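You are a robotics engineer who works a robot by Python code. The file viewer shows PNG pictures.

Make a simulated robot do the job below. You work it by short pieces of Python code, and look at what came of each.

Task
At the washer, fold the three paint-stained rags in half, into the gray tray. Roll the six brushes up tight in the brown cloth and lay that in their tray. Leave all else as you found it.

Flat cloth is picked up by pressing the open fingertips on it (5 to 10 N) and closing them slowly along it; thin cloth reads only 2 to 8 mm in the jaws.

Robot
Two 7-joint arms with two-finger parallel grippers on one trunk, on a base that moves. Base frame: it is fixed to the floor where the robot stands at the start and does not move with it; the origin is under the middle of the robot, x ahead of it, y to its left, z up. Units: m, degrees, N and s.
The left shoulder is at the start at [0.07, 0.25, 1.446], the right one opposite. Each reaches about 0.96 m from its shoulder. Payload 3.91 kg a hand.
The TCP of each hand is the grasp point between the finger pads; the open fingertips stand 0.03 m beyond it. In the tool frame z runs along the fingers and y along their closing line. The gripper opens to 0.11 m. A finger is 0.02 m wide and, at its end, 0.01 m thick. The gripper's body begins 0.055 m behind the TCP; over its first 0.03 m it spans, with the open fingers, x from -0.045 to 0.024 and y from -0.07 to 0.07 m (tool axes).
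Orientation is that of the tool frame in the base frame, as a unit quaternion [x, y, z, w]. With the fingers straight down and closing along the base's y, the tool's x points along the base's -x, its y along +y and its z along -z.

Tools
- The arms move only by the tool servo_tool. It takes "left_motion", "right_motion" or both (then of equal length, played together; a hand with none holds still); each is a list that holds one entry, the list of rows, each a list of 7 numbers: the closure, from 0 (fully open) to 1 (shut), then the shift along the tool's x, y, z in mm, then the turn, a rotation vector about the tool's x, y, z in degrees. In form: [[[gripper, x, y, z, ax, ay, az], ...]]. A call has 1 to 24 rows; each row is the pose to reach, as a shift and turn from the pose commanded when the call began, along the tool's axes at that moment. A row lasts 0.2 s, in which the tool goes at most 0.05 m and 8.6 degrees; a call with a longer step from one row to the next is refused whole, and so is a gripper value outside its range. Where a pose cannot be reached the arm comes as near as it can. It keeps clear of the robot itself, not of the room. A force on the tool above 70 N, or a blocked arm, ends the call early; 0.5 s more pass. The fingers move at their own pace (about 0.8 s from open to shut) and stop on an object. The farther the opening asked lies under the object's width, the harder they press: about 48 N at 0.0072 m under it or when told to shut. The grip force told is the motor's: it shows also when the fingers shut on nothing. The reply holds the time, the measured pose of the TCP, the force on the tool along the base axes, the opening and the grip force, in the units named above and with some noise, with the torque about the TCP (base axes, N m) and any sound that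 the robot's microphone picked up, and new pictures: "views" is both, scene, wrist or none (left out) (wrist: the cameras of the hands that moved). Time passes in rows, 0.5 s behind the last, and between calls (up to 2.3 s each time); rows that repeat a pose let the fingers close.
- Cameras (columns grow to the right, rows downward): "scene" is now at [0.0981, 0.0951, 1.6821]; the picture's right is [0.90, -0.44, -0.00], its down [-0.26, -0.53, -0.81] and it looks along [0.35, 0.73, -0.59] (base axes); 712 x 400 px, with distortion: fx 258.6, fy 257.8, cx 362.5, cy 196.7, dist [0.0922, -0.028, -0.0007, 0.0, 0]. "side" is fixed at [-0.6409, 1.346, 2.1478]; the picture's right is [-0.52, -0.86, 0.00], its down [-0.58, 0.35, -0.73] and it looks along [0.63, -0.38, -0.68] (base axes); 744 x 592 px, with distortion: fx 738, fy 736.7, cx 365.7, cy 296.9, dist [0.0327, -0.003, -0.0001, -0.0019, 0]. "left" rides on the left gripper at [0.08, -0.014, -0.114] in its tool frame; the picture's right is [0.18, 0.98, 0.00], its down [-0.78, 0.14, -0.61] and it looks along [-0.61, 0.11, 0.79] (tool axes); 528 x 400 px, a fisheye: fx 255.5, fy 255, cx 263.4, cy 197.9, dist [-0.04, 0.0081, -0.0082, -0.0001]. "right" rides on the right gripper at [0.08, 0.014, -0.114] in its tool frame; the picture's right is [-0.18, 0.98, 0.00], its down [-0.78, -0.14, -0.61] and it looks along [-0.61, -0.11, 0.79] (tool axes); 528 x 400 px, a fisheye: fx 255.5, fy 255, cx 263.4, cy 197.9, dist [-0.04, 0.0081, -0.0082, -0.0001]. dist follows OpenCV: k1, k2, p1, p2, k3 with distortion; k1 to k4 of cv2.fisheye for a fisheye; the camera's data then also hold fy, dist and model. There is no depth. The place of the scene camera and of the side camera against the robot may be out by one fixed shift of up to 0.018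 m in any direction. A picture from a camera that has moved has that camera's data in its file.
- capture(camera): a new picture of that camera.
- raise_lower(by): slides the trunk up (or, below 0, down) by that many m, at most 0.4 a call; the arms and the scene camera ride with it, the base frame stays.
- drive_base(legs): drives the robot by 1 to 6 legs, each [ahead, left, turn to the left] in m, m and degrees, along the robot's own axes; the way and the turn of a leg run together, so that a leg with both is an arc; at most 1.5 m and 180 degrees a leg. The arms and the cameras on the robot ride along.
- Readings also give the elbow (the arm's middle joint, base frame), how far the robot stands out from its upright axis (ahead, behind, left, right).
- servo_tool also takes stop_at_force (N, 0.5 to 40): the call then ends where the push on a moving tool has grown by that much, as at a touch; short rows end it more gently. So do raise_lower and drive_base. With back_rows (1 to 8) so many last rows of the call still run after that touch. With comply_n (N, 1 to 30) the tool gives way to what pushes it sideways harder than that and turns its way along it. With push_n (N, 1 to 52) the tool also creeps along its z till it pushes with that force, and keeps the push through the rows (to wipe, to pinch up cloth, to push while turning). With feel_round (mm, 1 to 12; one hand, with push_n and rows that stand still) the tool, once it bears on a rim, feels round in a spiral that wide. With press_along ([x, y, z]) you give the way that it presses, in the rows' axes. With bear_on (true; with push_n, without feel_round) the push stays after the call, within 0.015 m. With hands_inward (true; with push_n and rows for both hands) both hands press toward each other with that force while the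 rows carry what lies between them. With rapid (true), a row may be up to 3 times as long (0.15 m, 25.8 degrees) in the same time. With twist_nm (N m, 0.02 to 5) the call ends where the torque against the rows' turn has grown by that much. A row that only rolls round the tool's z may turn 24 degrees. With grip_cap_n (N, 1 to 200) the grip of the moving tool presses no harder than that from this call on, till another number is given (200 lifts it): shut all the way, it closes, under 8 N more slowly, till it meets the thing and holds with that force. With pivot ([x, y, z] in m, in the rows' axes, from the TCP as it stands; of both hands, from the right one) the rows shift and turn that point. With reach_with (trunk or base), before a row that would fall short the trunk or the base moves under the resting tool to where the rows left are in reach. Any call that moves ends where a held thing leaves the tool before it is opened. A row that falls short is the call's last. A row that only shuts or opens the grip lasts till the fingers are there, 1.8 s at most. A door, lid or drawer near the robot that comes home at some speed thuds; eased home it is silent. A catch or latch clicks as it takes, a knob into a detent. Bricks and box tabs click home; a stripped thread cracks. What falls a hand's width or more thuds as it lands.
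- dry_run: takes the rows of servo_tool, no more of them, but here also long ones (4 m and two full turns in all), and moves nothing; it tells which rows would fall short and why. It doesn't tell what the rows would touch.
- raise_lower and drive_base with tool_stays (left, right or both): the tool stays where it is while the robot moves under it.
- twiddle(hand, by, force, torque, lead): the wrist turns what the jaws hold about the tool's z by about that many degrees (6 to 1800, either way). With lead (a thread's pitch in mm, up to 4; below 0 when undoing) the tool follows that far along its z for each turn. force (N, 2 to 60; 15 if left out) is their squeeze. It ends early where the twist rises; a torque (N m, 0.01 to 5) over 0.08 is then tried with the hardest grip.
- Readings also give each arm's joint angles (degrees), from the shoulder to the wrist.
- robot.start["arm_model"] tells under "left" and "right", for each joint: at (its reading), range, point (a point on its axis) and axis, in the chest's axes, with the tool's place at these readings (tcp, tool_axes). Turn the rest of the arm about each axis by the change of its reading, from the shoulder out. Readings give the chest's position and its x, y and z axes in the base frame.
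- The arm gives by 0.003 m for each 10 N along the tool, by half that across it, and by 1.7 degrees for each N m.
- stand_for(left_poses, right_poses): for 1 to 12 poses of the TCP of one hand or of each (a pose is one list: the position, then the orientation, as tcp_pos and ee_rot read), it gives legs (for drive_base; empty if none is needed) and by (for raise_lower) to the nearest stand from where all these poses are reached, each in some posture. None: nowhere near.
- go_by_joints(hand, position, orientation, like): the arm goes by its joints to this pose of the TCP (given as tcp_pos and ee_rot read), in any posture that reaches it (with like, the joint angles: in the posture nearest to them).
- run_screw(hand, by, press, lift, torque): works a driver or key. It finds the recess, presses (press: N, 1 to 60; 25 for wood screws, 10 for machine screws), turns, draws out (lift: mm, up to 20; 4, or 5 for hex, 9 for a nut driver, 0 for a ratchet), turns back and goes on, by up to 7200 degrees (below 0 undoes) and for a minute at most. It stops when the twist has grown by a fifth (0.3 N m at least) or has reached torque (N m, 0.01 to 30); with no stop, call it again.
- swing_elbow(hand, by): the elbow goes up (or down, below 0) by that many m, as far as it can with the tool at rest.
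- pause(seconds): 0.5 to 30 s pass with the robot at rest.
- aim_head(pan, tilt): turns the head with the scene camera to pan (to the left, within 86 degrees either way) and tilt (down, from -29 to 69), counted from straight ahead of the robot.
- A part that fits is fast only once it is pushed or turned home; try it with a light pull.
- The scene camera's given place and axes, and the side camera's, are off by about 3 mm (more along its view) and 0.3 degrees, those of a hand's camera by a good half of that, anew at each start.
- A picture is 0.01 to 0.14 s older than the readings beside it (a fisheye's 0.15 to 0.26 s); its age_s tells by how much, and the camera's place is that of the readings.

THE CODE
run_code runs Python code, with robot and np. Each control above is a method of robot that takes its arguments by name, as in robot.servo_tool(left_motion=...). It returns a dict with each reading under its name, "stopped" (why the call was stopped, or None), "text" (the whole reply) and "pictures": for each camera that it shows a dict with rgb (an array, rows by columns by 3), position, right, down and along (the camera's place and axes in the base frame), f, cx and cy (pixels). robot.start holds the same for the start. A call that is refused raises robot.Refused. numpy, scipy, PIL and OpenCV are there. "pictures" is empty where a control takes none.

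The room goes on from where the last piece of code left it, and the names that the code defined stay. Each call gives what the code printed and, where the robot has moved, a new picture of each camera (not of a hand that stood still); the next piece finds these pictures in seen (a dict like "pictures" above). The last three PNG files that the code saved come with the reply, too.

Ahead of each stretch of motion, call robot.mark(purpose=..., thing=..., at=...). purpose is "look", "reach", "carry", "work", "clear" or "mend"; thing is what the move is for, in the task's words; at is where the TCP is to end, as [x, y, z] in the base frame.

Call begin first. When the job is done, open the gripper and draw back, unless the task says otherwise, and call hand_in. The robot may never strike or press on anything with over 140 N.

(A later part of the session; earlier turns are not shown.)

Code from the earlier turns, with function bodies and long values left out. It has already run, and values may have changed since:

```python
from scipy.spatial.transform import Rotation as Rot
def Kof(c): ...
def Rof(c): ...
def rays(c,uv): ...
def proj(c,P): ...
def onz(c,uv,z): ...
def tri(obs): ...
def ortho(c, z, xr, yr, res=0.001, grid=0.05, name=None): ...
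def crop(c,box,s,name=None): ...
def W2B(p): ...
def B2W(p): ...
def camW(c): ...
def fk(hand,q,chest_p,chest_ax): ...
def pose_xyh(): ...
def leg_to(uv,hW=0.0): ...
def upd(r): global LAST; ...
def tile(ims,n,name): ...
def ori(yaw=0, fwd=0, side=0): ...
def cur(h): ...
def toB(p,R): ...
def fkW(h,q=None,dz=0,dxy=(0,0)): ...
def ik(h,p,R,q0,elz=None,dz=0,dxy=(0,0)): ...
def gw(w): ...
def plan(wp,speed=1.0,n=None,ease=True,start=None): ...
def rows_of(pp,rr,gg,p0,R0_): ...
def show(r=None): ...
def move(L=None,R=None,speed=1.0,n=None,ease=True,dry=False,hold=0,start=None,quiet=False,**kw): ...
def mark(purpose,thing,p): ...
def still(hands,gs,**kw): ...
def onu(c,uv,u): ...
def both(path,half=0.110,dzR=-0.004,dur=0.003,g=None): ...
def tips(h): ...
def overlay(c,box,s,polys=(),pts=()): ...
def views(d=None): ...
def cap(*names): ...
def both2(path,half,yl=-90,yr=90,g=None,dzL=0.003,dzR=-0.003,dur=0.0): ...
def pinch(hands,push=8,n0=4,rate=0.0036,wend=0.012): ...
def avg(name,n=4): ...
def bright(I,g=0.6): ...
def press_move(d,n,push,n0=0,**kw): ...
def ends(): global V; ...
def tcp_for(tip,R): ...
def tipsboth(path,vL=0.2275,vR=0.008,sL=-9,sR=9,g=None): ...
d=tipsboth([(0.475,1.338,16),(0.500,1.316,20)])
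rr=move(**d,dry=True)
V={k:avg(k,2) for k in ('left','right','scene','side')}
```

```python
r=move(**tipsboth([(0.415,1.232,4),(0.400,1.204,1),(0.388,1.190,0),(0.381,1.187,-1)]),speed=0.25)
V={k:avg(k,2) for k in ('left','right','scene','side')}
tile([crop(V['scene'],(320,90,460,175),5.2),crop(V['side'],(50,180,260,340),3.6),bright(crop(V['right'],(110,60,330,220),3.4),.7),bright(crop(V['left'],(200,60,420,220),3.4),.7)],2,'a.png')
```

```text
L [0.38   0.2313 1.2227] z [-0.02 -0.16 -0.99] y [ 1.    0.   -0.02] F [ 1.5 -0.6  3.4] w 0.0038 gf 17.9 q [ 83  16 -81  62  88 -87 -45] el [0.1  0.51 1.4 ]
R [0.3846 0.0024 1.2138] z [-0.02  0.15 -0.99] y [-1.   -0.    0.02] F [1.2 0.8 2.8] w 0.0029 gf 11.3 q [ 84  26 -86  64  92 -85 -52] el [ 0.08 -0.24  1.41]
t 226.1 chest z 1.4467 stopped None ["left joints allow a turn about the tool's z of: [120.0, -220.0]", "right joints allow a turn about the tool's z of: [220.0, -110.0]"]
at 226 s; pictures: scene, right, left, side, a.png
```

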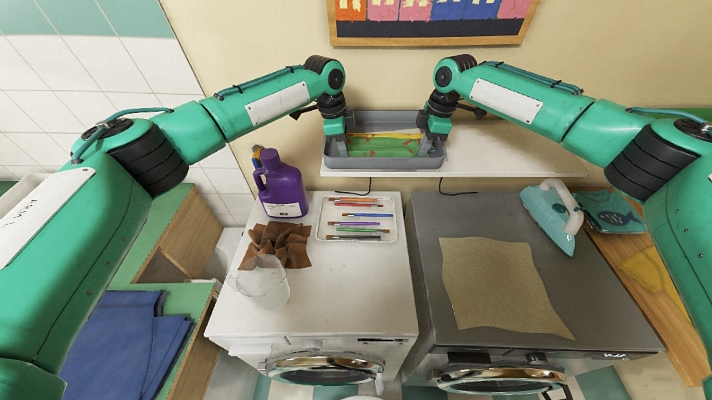

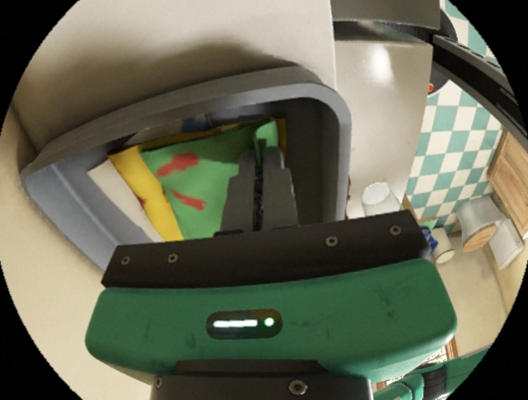

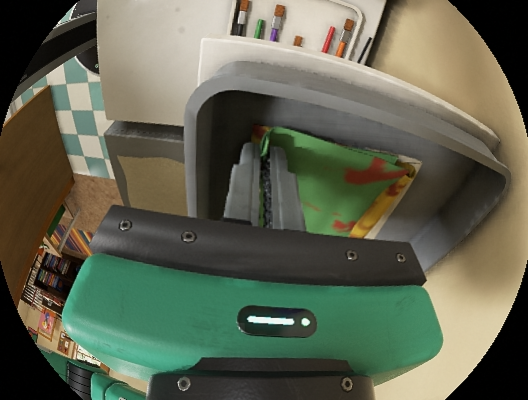

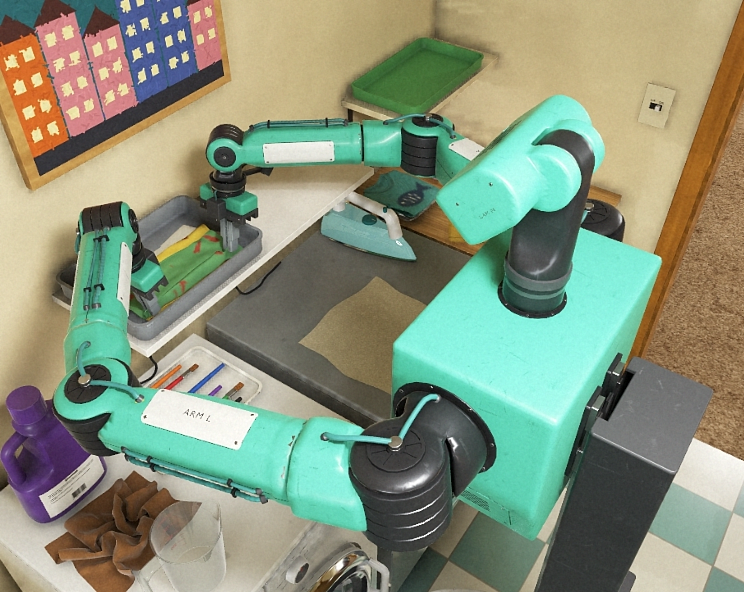

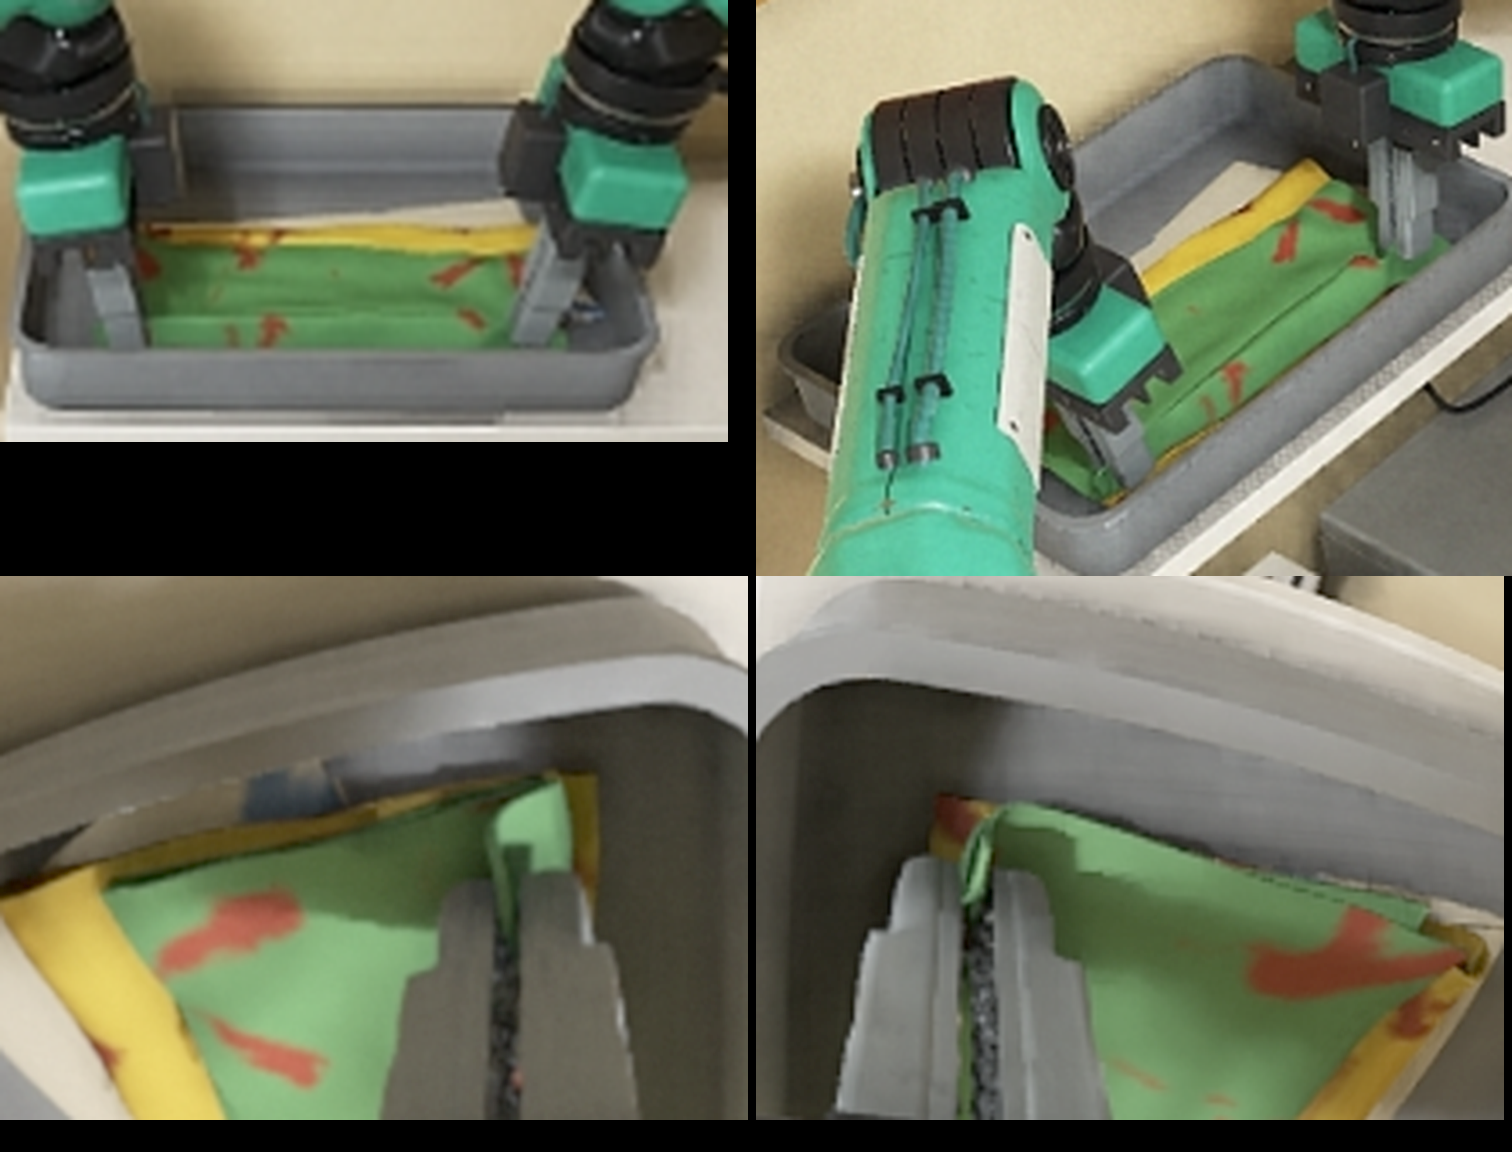

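```python
mark('clear','green paint-stained rag',(0.42,0.21,1.275))
pL,pR=cur('left')[0],cur('right')[0]
r=move(L=[(pL+[0,0,0.004],None,gw(0.02))],R=[(pR+[0,0,0.004],None,gw(0.02))],n=2,hold=2,quiet=True)
r=move(L=[(pL+[-0.004,0,0.022],),(pL+[0,-0.003,0.045],ori(-90,0,-14)),((0.42,0.21,1.272),ori(-90,4,-34))],R=[(pR+[-0.005,0,0.022],),(pR+[0,0.003,0.045],ori(90,0,14)),((0.42,0.025,1.266),ori(90,4,34))],speed=0.7)
V={k:avg(k,3) for k in ('left','right','scene','side')}
tile([bright(crop(V['left'],(150,10,420,140),5.3),0.7),bright(crop(V['right'],(110,10,380,140),5.3),0.7)],1,'a.png')
```

```text
L [0.4201 0.2089 1.2728] z [ 0.06 -0.55 -0.83] y [1.   0.   0.07] F [ 0.7  0.3 -0.3] w 0.02 gf 0.0 q [ 79  17 -69  57  96 -76 -56] el [0.09 0.52 1.38]
R [0.4198 0.0247 1.266 ] z [ 0.06  0.56 -0.83] y [-1.   -0.   -0.08] F [0.2 0.5 0.1] w 0.0197 gf 0.1 q [ 81  27 -74  60 104 -75 -63] el [ 0.07 -0.25  1.39]
t 229.0 chest z 1.4464 stopped None ["left joints allow a turn about the tool's z of: [110.0, -230.0]", "right joints allow a turn about the tool's z of: [240.0, -100.0]"]
at 229 s; pictures: scene, right, left, side, a.png
```

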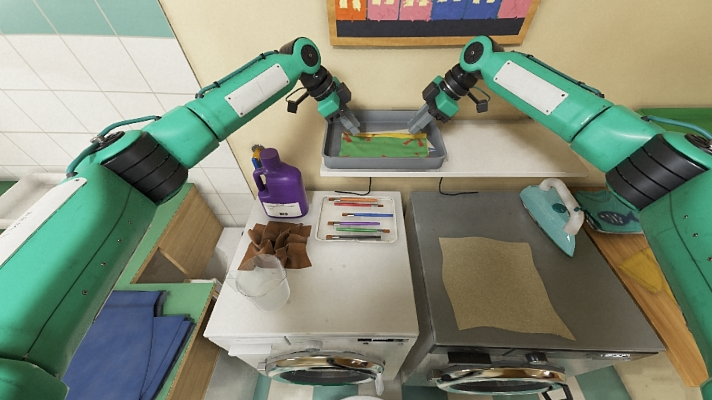

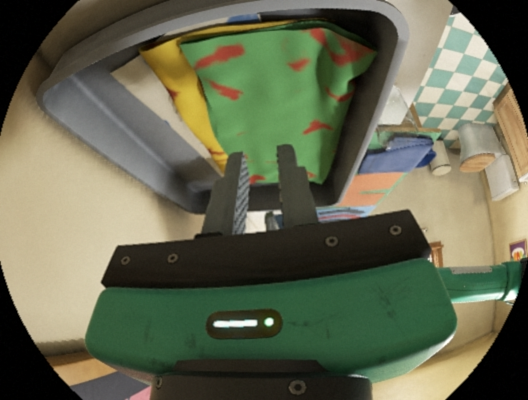

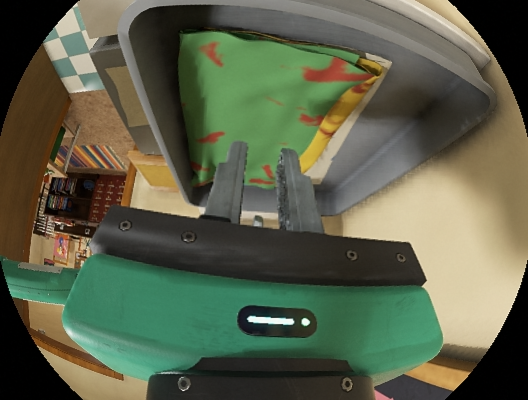

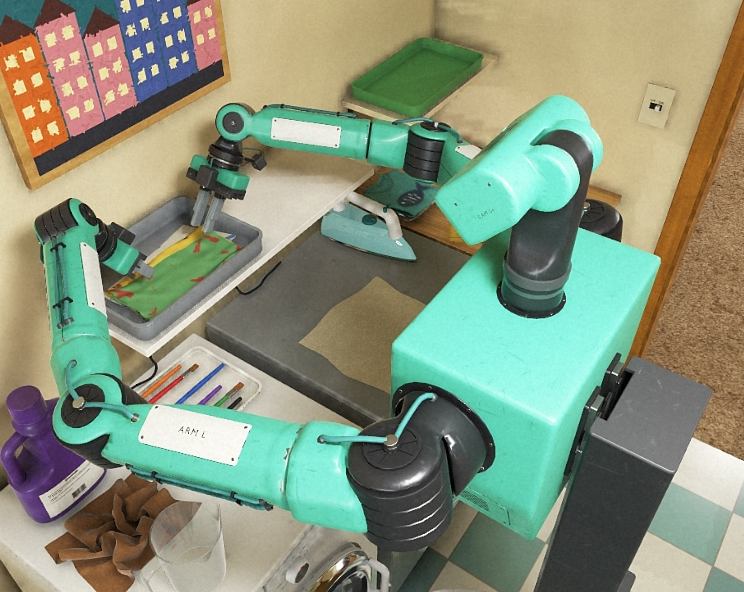

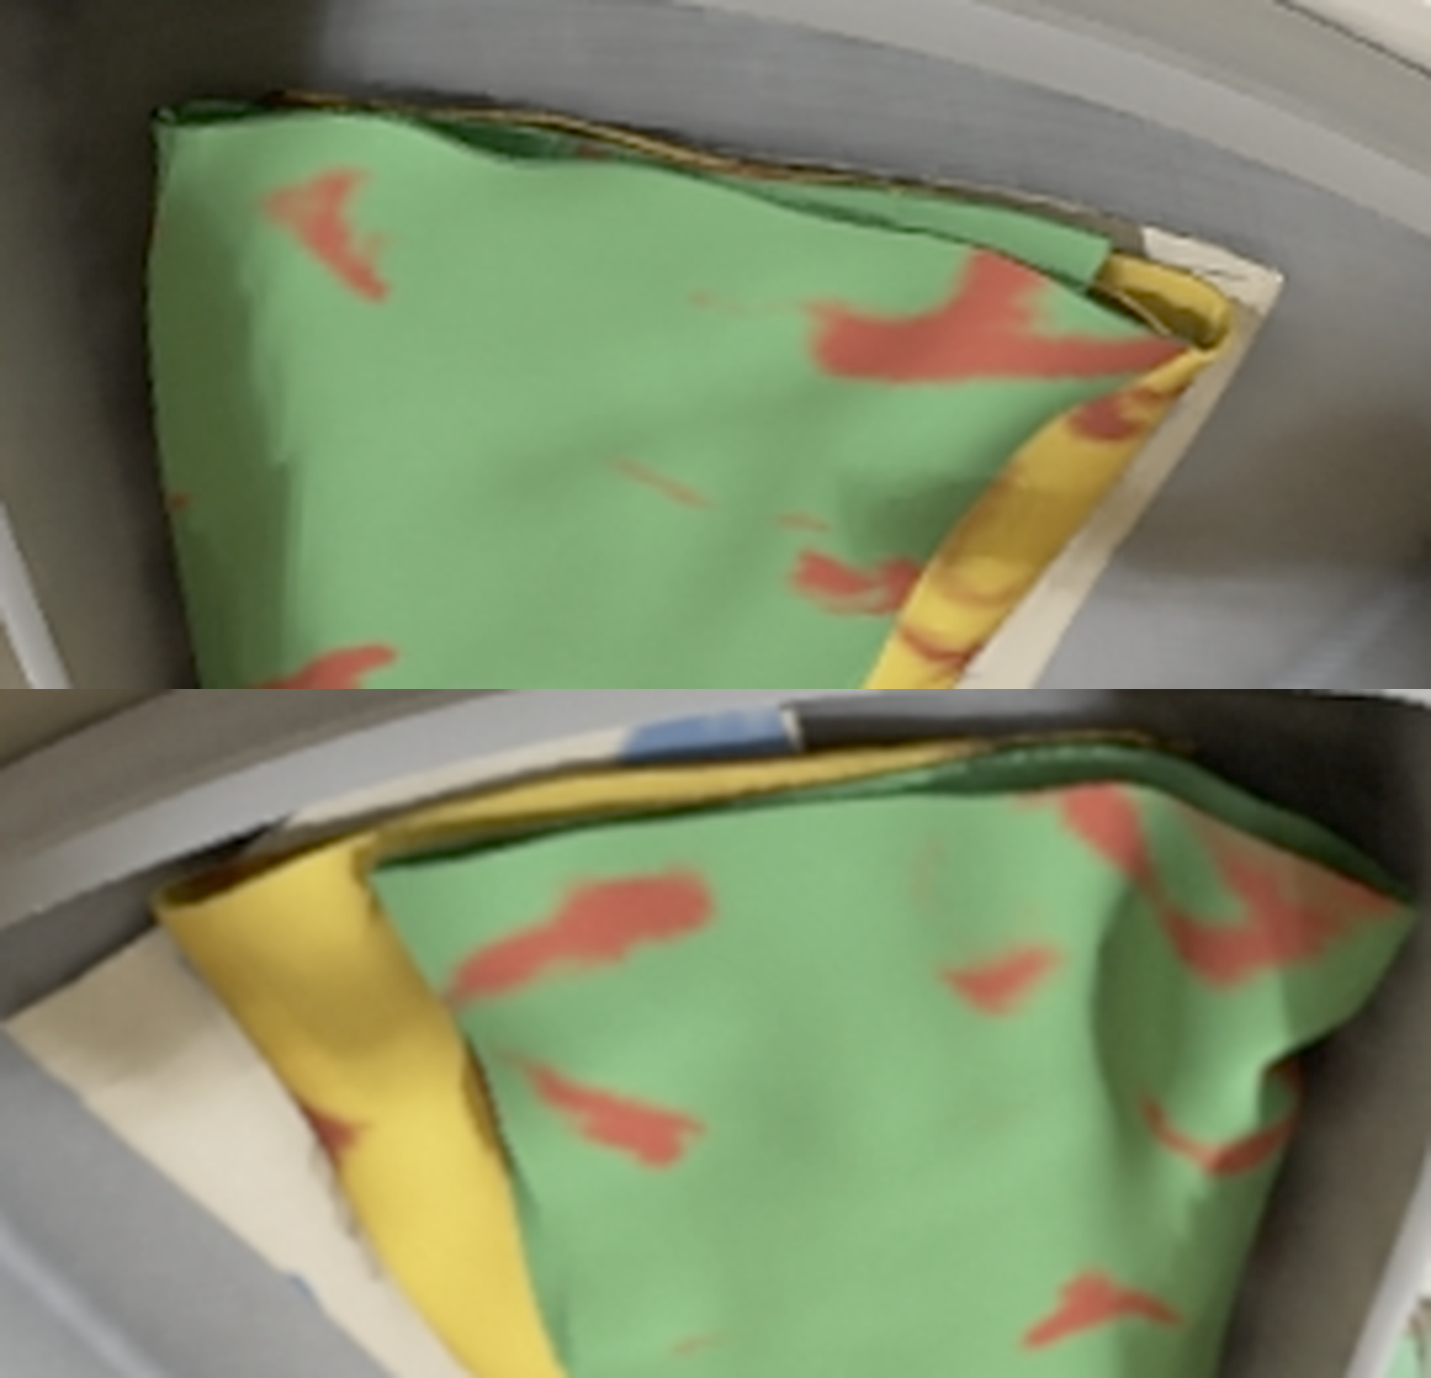

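```python
mark('reach','brown cloth',(0.228,0.355,0.885))
d=dict(L=[((0.36,0.24,1.33),ori(-75,4,-18),gw(0.03)),((0.26,0.42,1.35),ori(-15,4,0),gw(0.06))],R=[((0.34,0.03,1.325),ori(90,4,25),gw(0.03)),((0.19,0.17,1.25),ori(90,0,18),gw(0.06))])
rr=move(**d,dry=True)
if 'every row' in rr['text']:
    r=move(**d,quiet=True)
    r=upd(robot.raise_lower(by=-0.19)); show(r)
V={k:avg(k,2) for k in ('left','right','scene','side')}
tile([ortho(V['left'],0.857,(0.0,0.55),(0.25,0.65),res=0.0006,grid=0.02),ortho(V['scene'],0.853,(0.0,0.55),(0.25,0.65),res=0.0006,grid=0.02)],2,'a.png')
```

```text
13 rows: every row is in reach
L [0.2591 0.4214 1.1587] z [ 0.08 -0.   -1.  ] y [0.26 0.97 0.02] F [ 0.3 -0.  -0.2] w 0.0589 gf 0.1 q [ 92  47 -79  98  90 -99  36] el [0.   0.69 1.27]
R [0.1897 0.1708 1.0615] z [-0.    0.31 -0.95] y [-1.  0.  0.] F [0.4 0.1 0.3] w 0.0597 gf 0.1 q [ 85  26 -85 103  90 -76 -14] el [ 0.08 -0.24  1.23]
t 235.6 chest z 1.2565 stopped None []
at 236 s; pictures: scene, right, left, side, a.png
```

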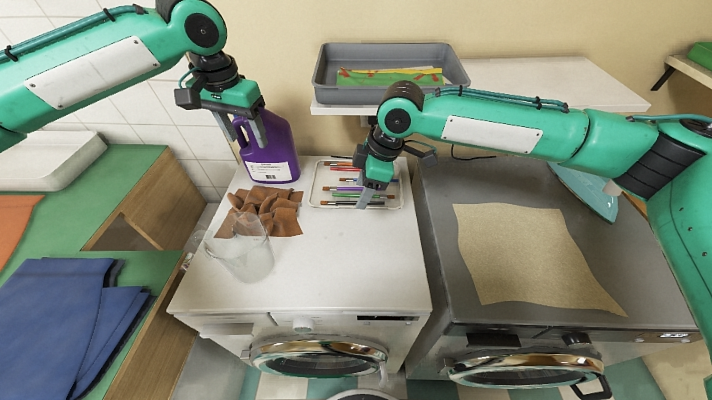

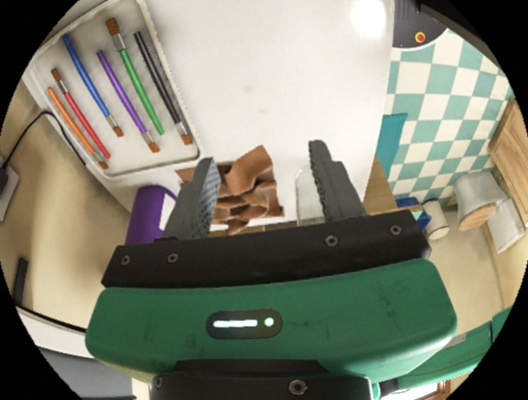

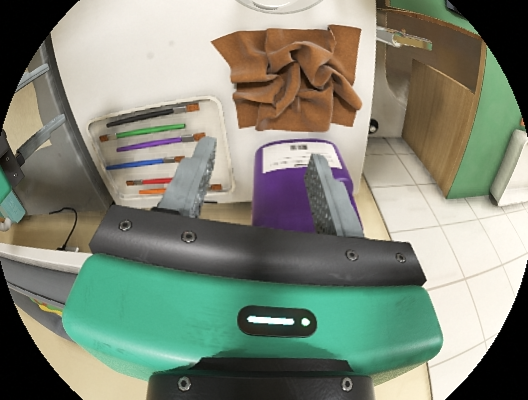

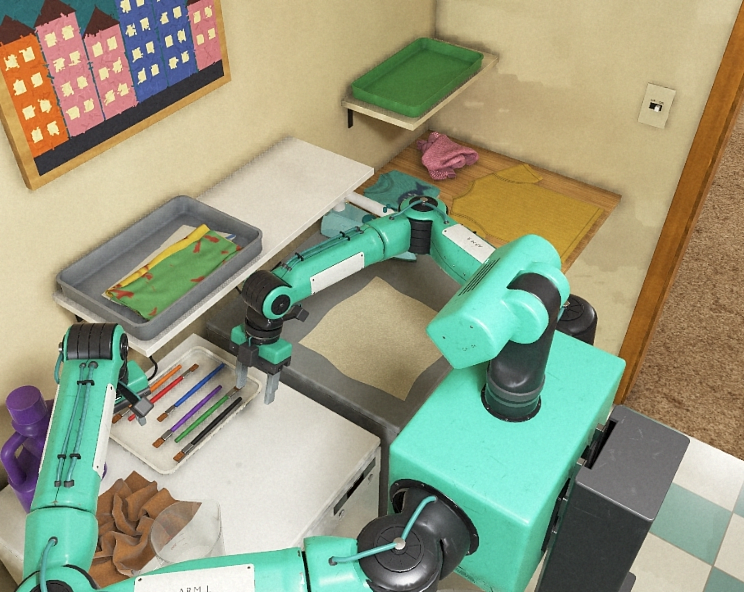

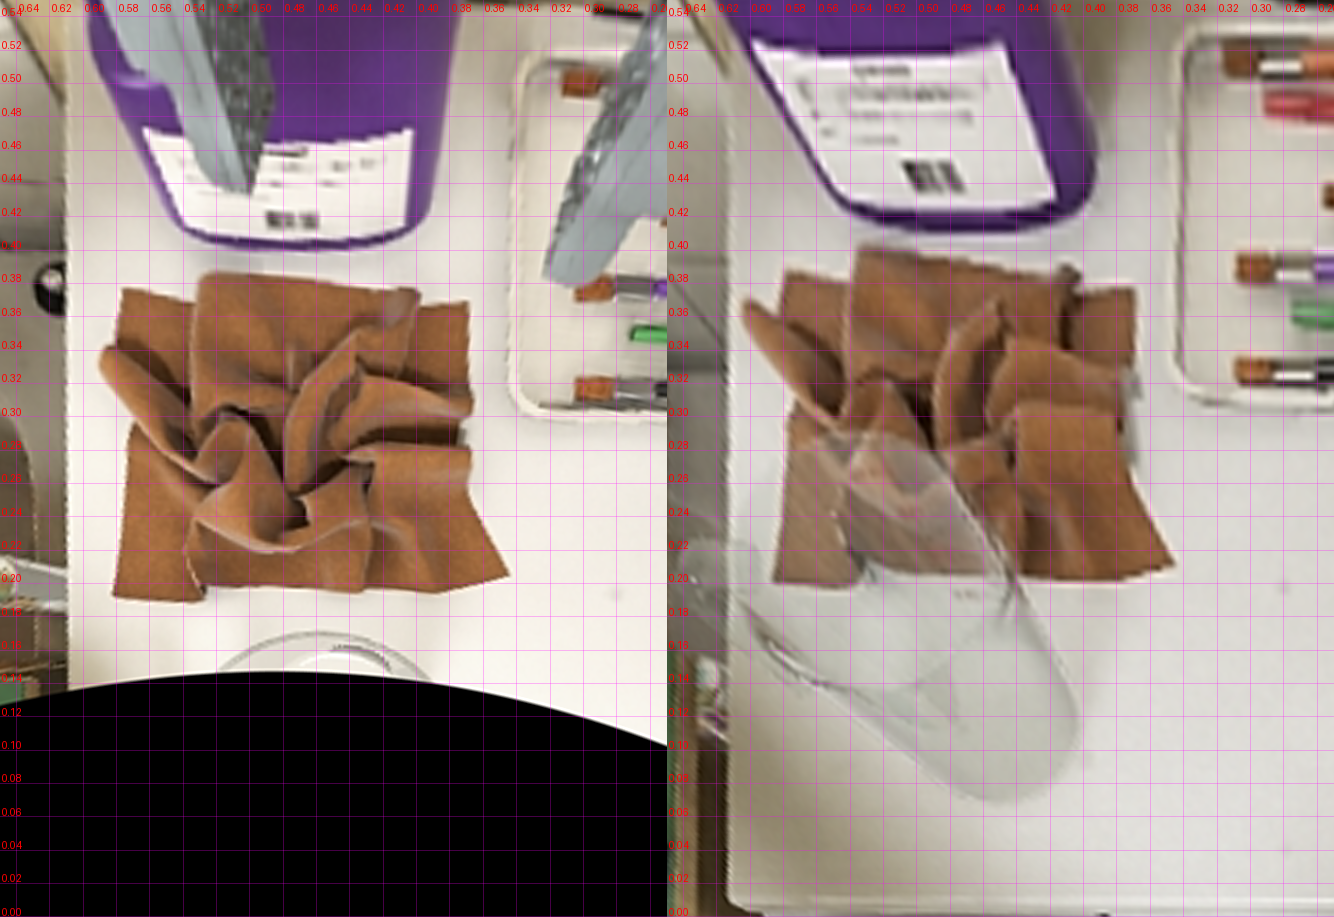

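```python
RR=ori(97,0,17); pR=tcp_for((0.228,0.376,0.857),RR)
mark('reach','brown cloth',pR)
d=dict(R=[(pR+[0,-0.03,0.075],RR,gw(0.072)),(pR,RR,gw(0.072))])
rr=move(**d,dry=True)
if 'every row' in rr['text']:
    r=move(**d,speed=0.8)
    r=pinch(['right'],7,4,rate=0.004)
```

```text
8 rows: every row is in reach
L [0.2596 0.4217 1.1578] z [ 0.08 -0.   -1.  ] y [0.26 0.97 0.02] F [ 0.1  0.1 -0.8] w 0.0589 gf 0.2 q [ 92  46 -79  98  90 -99  36] el [0.   0.69 1.27]
R [0.229  0.3668 0.8848] z [ 0.    0.29 -0.96] y [-0.99 -0.12 -0.04] F [0.  0.  0.2] w 0.0705 gf 0.1 q [ 73  -5 -94  64  81 -64 -27] el [ 0.09 -0.03  1.14]
t 238.5 chest z 1.2564 stopped None ["right joints allow a turn about the tool's z of: [200.0, -140.0]"]
L [0.2593 0.4215 1.158 ] z [ 0.08 -0.   -1.  ] y [0.26 0.97 0.02] F [ 0.2  0.  -0.7] w 0.0589 gf 0.0 q [ 92  46 -79  98  90 -99  36] el [0.   0.69 1.27]
R [0.2288 0.3698 0.8795] z [-0.    0.29 -0.96] y [-0.99 -0.11 -0.03] F [-0.5 -0.4  6.8] w 0.0 gf 37.3 q [ 72  -6 -94  63  81 -64 -28] el [ 0.09 -0.02  1.13]
t 245.5 chest z 1.2564 stopped None ["right joints allow a turn about the tool's z of: [210.0, -140.0]"]
at 246 s; pictures: scene, right, side
```

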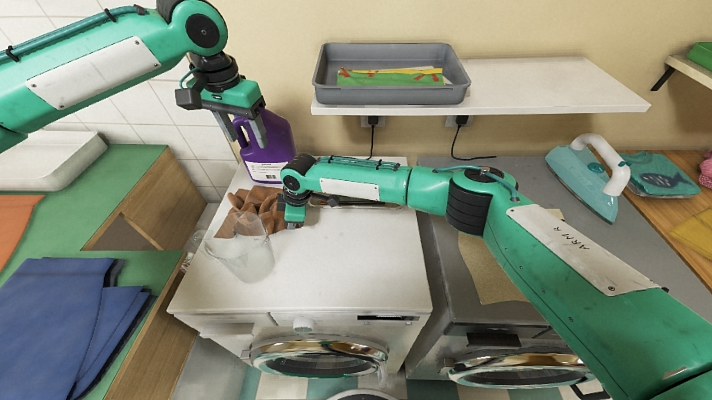

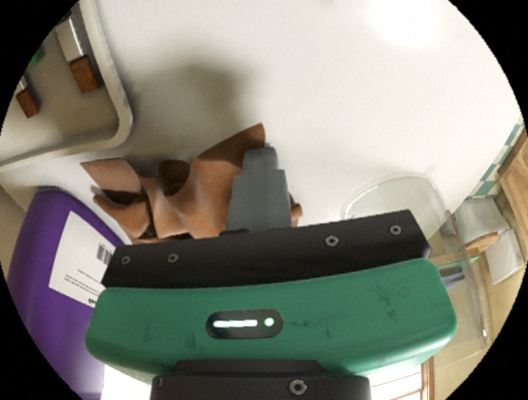

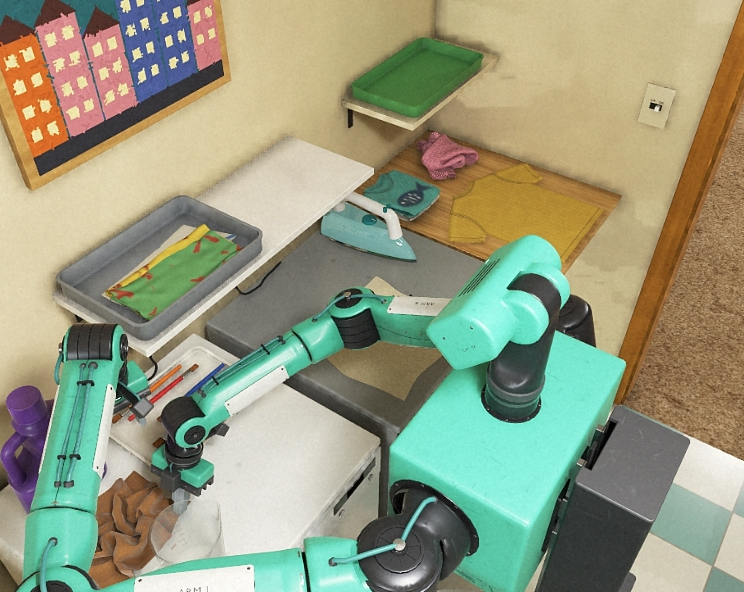

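```python
V={k:avg(k,2) for k in ('left','right')}
tile([ortho(V['left'],0.857,(0.14,0.42),(0.3,0.55),res=0.0004,grid=0.02),ortho(V['right'],0.851,(0.14,0.42),(0.3,0.55),res=0.0004,grid=0.02)],2,'a.png')
crop(V['right'],(70,100,330,250),5,'b.png')
```

```text
at 246 s; pictures: a.png, b.png
```

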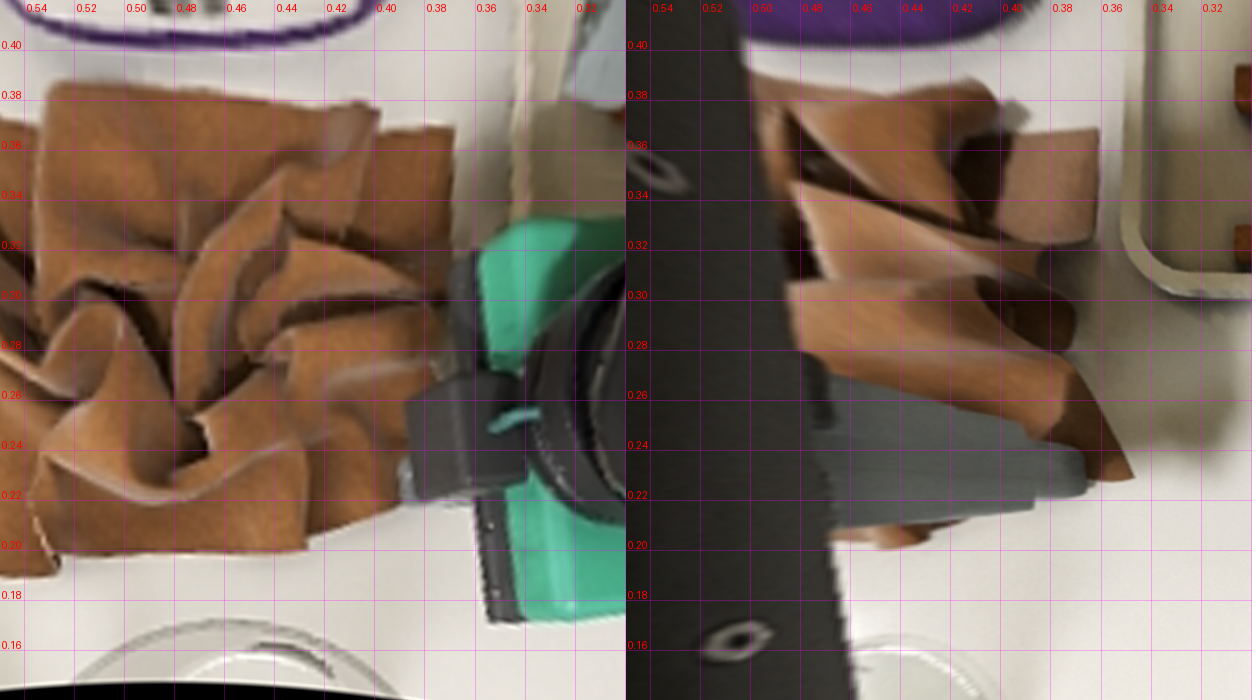

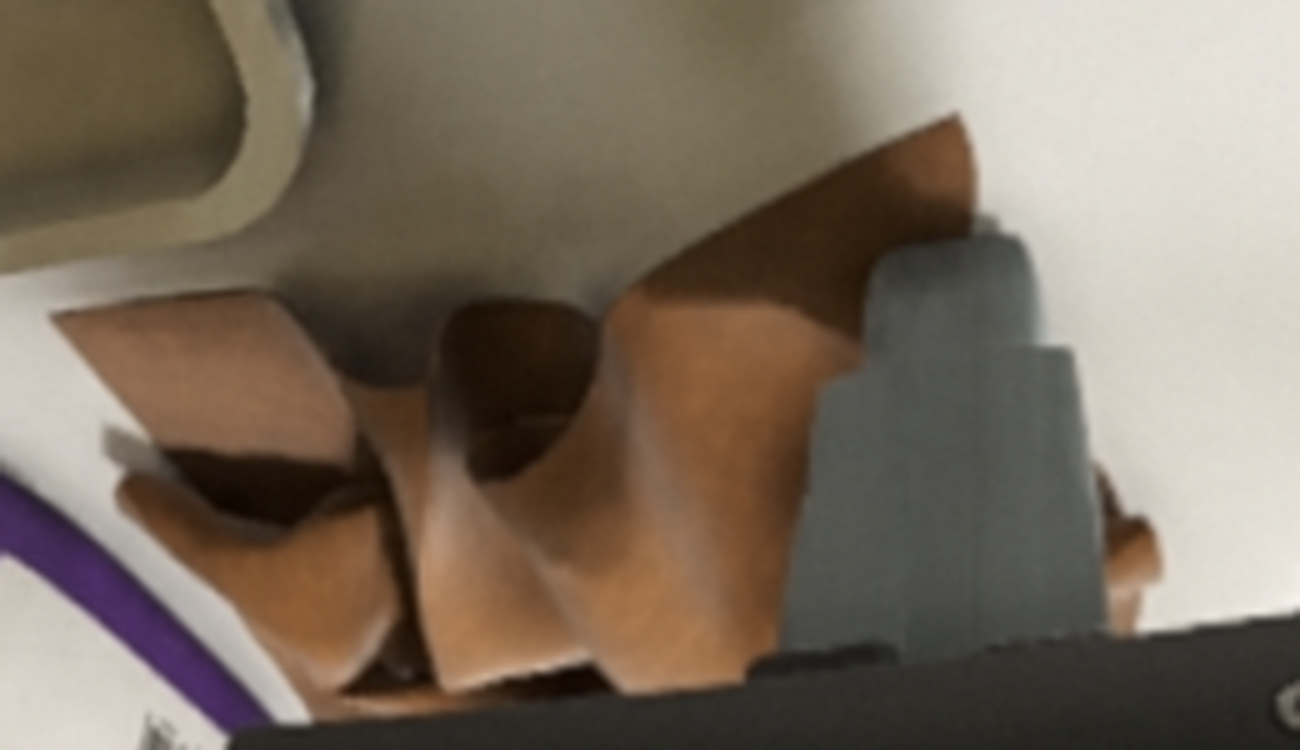

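```python
def ori2(yaw,base,fwd=0,side=0): return Rot.from_euler('z',yaw,degrees=True)*ori(base,fwd,side)
RR=ori2(8,90,-1,10)
mark('mend','brown cloth',(0.245,0.375,0.882))
r=move(R=[((0.228,0.369,0.897),None,gw(0.005)),(tcp_for((0.243,0.378,0.892),RR),RR,gw(0.07))],n=5)
V={k:avg(k,2) for k in ('left','right')}
tile([ortho(V['left'],0.857,(0.14,0.42),(0.3,0.55),res=0.0004,grid=0.02),ortho(V['right'],0.851,(0.14,0.42),(0.3,0.55),res=0.0004,grid=0.02)],2,'a.png')
```

```text
L [0.2597 0.4215 1.1579] z [ 0.08 -0.   -1.  ] y [0.26 0.97 0.02] F [ 0.4  0.2 -0.7] w 0.0589 gf 0.0 q [ 92  46 -79  98  90 -99  36] el [0.   0.69 1.27]
R [0.2428 0.3723 0.917 ] z [-0.04  0.18 -0.98] y [-0.99 -0.14  0.01] F [0.2 0.  0.1] w 0.0702 gf 0.0 q [ 76 -10 -93  57  84 -74 -31] el [0.09 0.   1.16]
t 247.0 chest z 1.2564 stopped None ["right joints allow a turn about the tool's z of: [200.0, -140.0]"]
at 247 s; pictures: scene, right, side, a.png
```

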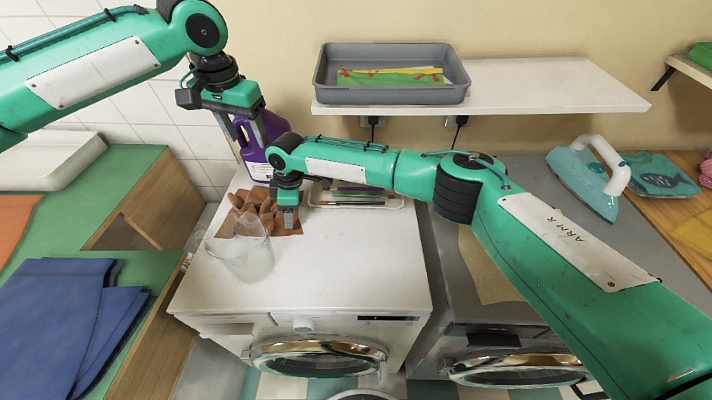

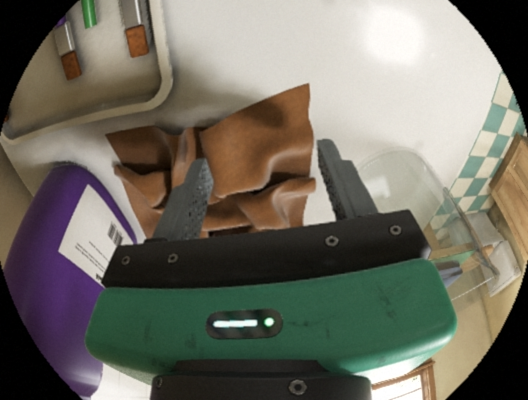

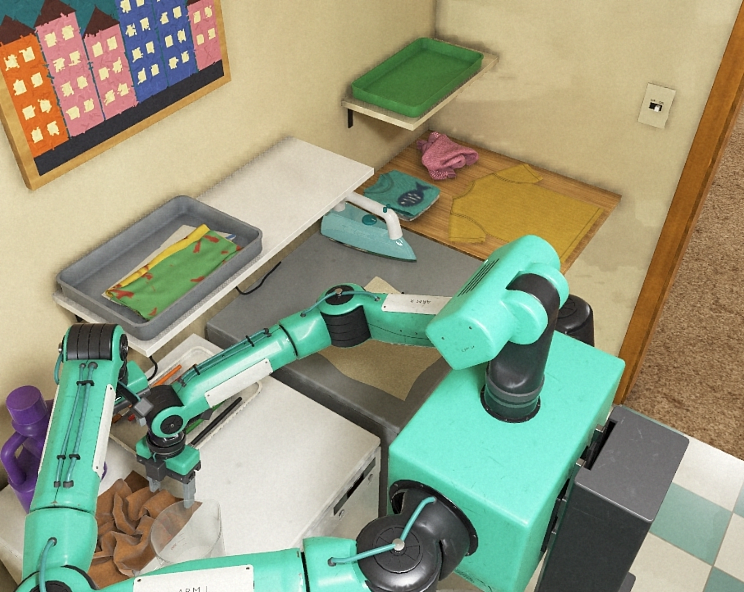

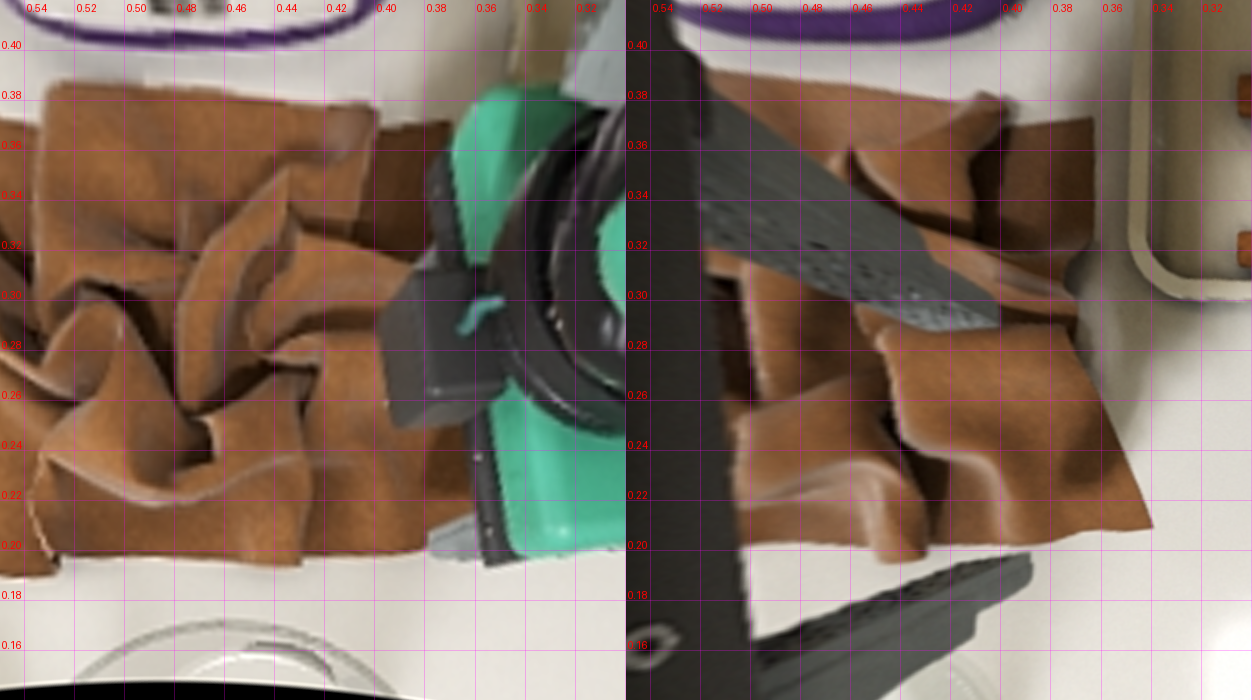

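```python
pR=tcp_for((0.236,0.376,0.855),RR)
r=move(R=[(pR+[0,0,0.015],RR,gw(0.076)),(pR,RR,gw(0.076))],n=4,quiet=True)
r=pinch(['right'],7,4,rate=0.004)
```

```text
L [0.2594 0.4215 1.158 ] z [ 0.08 -0.   -1.  ] y [0.26 0.97 0.02] F [ 0.3  0.2 -0.5] w 0.0589 gf 0.1 q [ 92  46 -79  98  90 -99  36] el [0.   0.69 1.27]
R [0.2374 0.3725 0.8799] z [-0.04  0.17 -0.98] y [-0.99 -0.14  0.01] F [ 1.5 -0.2  6.7] w 0.0003 gf 0.4 q [ 72 -11 -94  55  82 -72 -32] el [0.08 0.01 1.14]
t 257.4 chest z 1.2564 stopped None ["right joints allow a turn about the tool's z of: [210.0, -140.0]"]
at 257 s; pictures: scene, right, side
```

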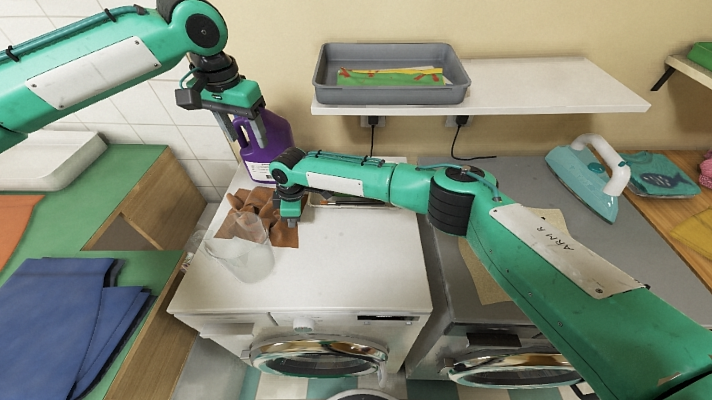

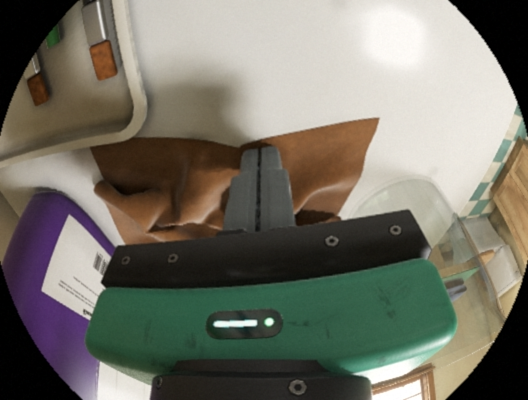

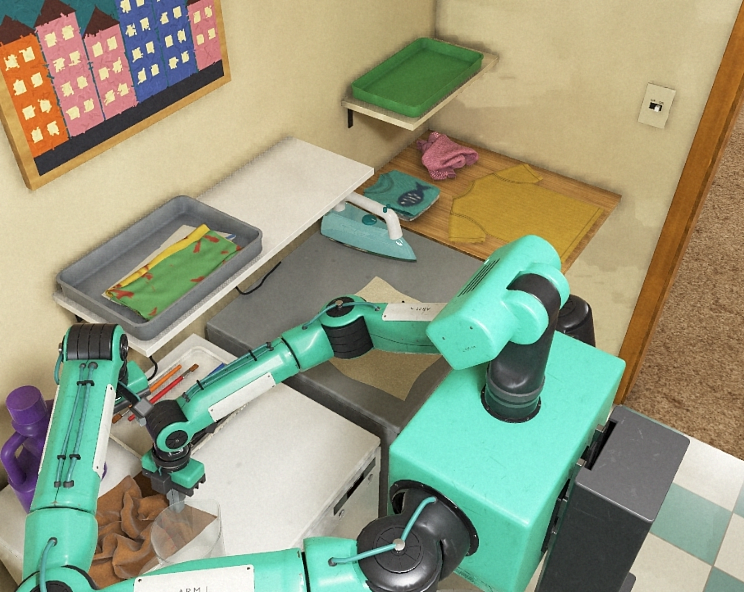

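```python
mark('mend','brown cloth',(0.24,0.29,0.88))
p0,R0_=cur('right')
rows=[]
for t in np.linspace(0,1,10)[1:]:
    p=p0+np.array([0.002,-0.082,0])*t; Rr=Rot.from_euler('z',22*t,degrees=True)*R0_
    rows.append([1.0,*(R0_.inv().apply(p-p0)*1000).tolist(),*np.degrees((R0_.inv()*Rr).as_rotvec()).tolist()])
r=upd(robot.servo_tool(right_motion=[rows],push_n=6,press_along=R0_.inv().apply([0,0,-1.]).tolist())); show(r)
r=move(R=[((0.238,0.288,0.915),None,gw(0.005)),((0.19,0.27,0.96),ori(60,0,0),gw(0.07))],speed=0.9)
V={k:avg(k,2) for k in ('left','right','scene')}
tile([ortho(V['left'],0.857,(0.08,0.44),(0.2,0.62),res=0.0006,grid=0.02),ortho(V['right'],0.851,(0.08,0.44),(0.2,0.62),res=0.0006,grid=0.02)],2,'a.png')
```

```text
L [0.2594 0.4214 1.158 ] z [ 0.08 -0.   -1.  ] y [0.26 0.97 0.02] F [ 0.3  0.3 -0.5] w 0.0589 gf 0.0 q [ 92  47 -79  98  90 -99  36] el [0.   0.69 1.27]
R [0.2392 0.2912 0.8796] z [-0.1   0.15 -0.98] y [-0.87 -0.5   0.01] F [1.1 0.8 6. ] w 0.0003 gf 0.4 q [ 72   0 -92  65  84 -75 -55] el [ 0.09 -0.07  1.13]
t 259.7 chest z 1.2565 stopped None ["right joints allow a turn about the tool's z of: [230.0, -110.0]"]
L [0.2596 0.4217 1.1578] z [ 0.08 -0.   -1.  ] y [0.26 0.97 0.02] F [ 0.2  0.  -0.4] w 0.0589 gf 0.1 q [ 92  47 -79  98  90 -99  36] el [0.   0.69 1.27]
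R [0.1896 0.2691 0.9579] z [ 0.   -0.01 -1.  ] y [-0.87  0.5  -0.  ] F [ 0.5 -0.   0.3] w 0.0702 gf 0.0 q [ 79   4 -92  84  79 -86  20] el [ 0.11 -0.09  1.18]
t 262.4 chest z 1.2568 stopped None ["right joints allow a turn about the tool's z of: [170.0, -190.0]"]
at 262 s; pictures: scene, right, side, a.png
```

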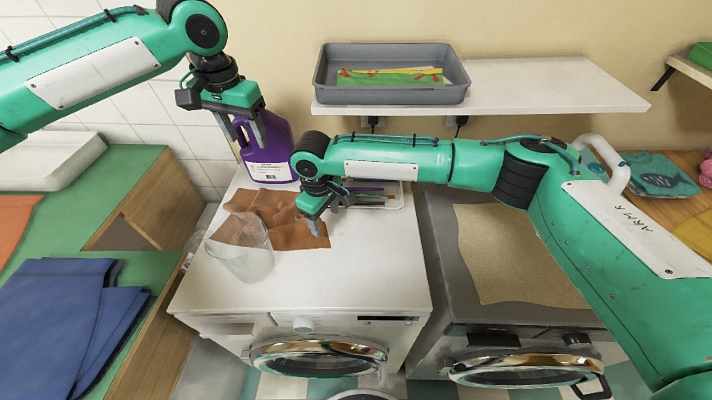

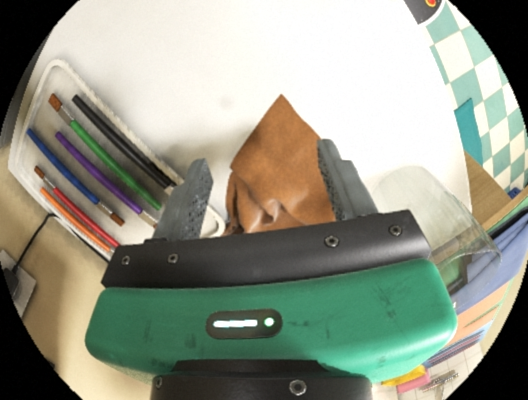

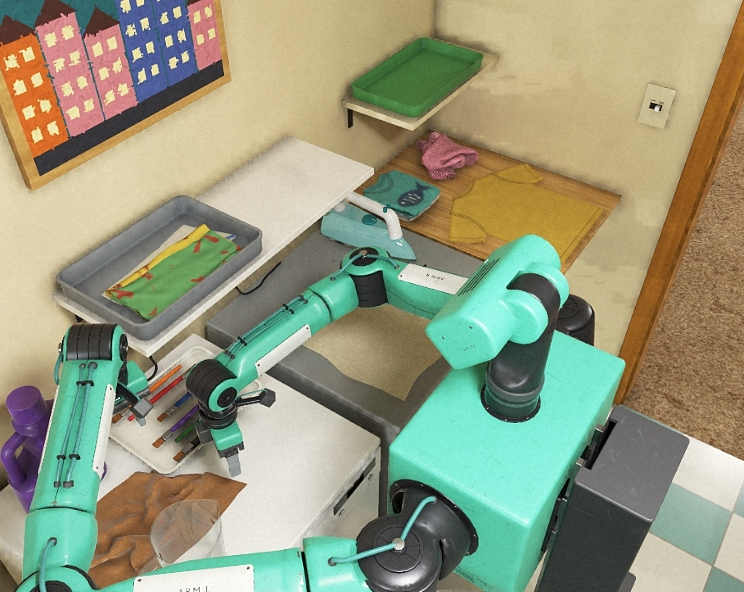

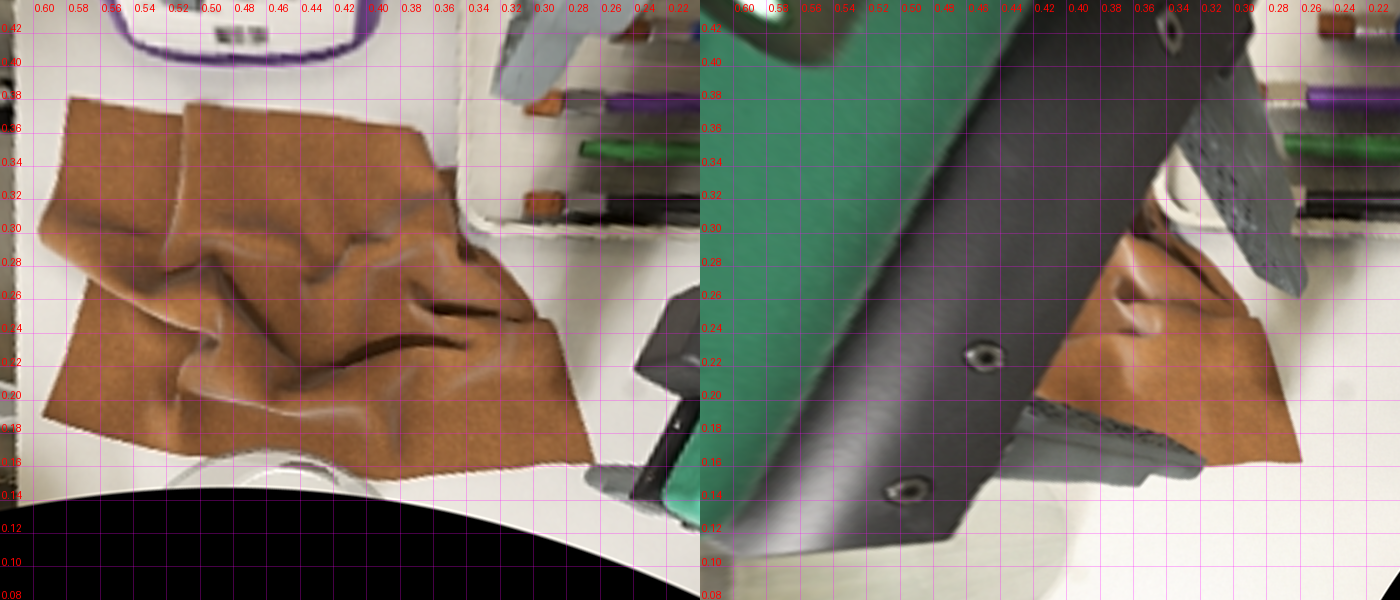

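```python
mark('reach','brown cloth',(0.183,0.317,0.88))
d=dict(R=[((0.185,0.295,0.945),ori(15),gw(0.08)),((0.183,0.316,0.915),ori(0),gw(0.08)),((0.183,0.317,0.883),ori(0),gw(0.08))])
rr=move(**d,dry=True)
if 'every row' in rr['text']:
    r=move(**d,speed=0.9)
    r=pinch(['right'],9,4,rate=0.0036)
```

```text
10 rows: every row is in reach
L [0.2597 0.4217 1.1577] z [ 0.08 -0.   -1.  ] y [0.26 0.97 0.02] F [ 0.2  0.  -0.6] w 0.0589 gf 0.0 q [ 92  47 -79  98  90 -99  36] el [0.   0.69 1.27]
R [0.1832 0.3172 0.8825] z [-0.01  0.   -1.  ] y [0. 1. 0.] F [0.4 0.1 0.3] w 0.0803 gf 0.1 q [ 71  -4 -93  73  72 -83  78] el [ 0.09 -0.04  1.13]
t 265.1 chest z 1.2578 stopped None ["right joints allow a turn about the tool's z of: [110.0, -250.0]"]
L [0.2592 0.4215 1.1581] z [ 0.08 -0.   -1.  ] y [0.26 0.97 0.02] F [ 0.   0.  -0.3] w 0.0589 gf 0.0 q [ 92  46 -79  98  90 -99  36] el [0.   0.69 1.27]
R [0.1833 0.3176 0.8779] z [-0. -0. -1.] y [-0.  1. -0.] F [-0.  -1.   8.7] w 0.0026 gf 10.3 q [ 70  -4 -93  73  71 -83  78] el [ 0.09 -0.04  1.12]
t 275.0 chest z 1.2576 stopped None ["right joints allow a turn about the tool's z of: [100.0, -250.0]"]
at 275 s; pictures: scene, right, side
```

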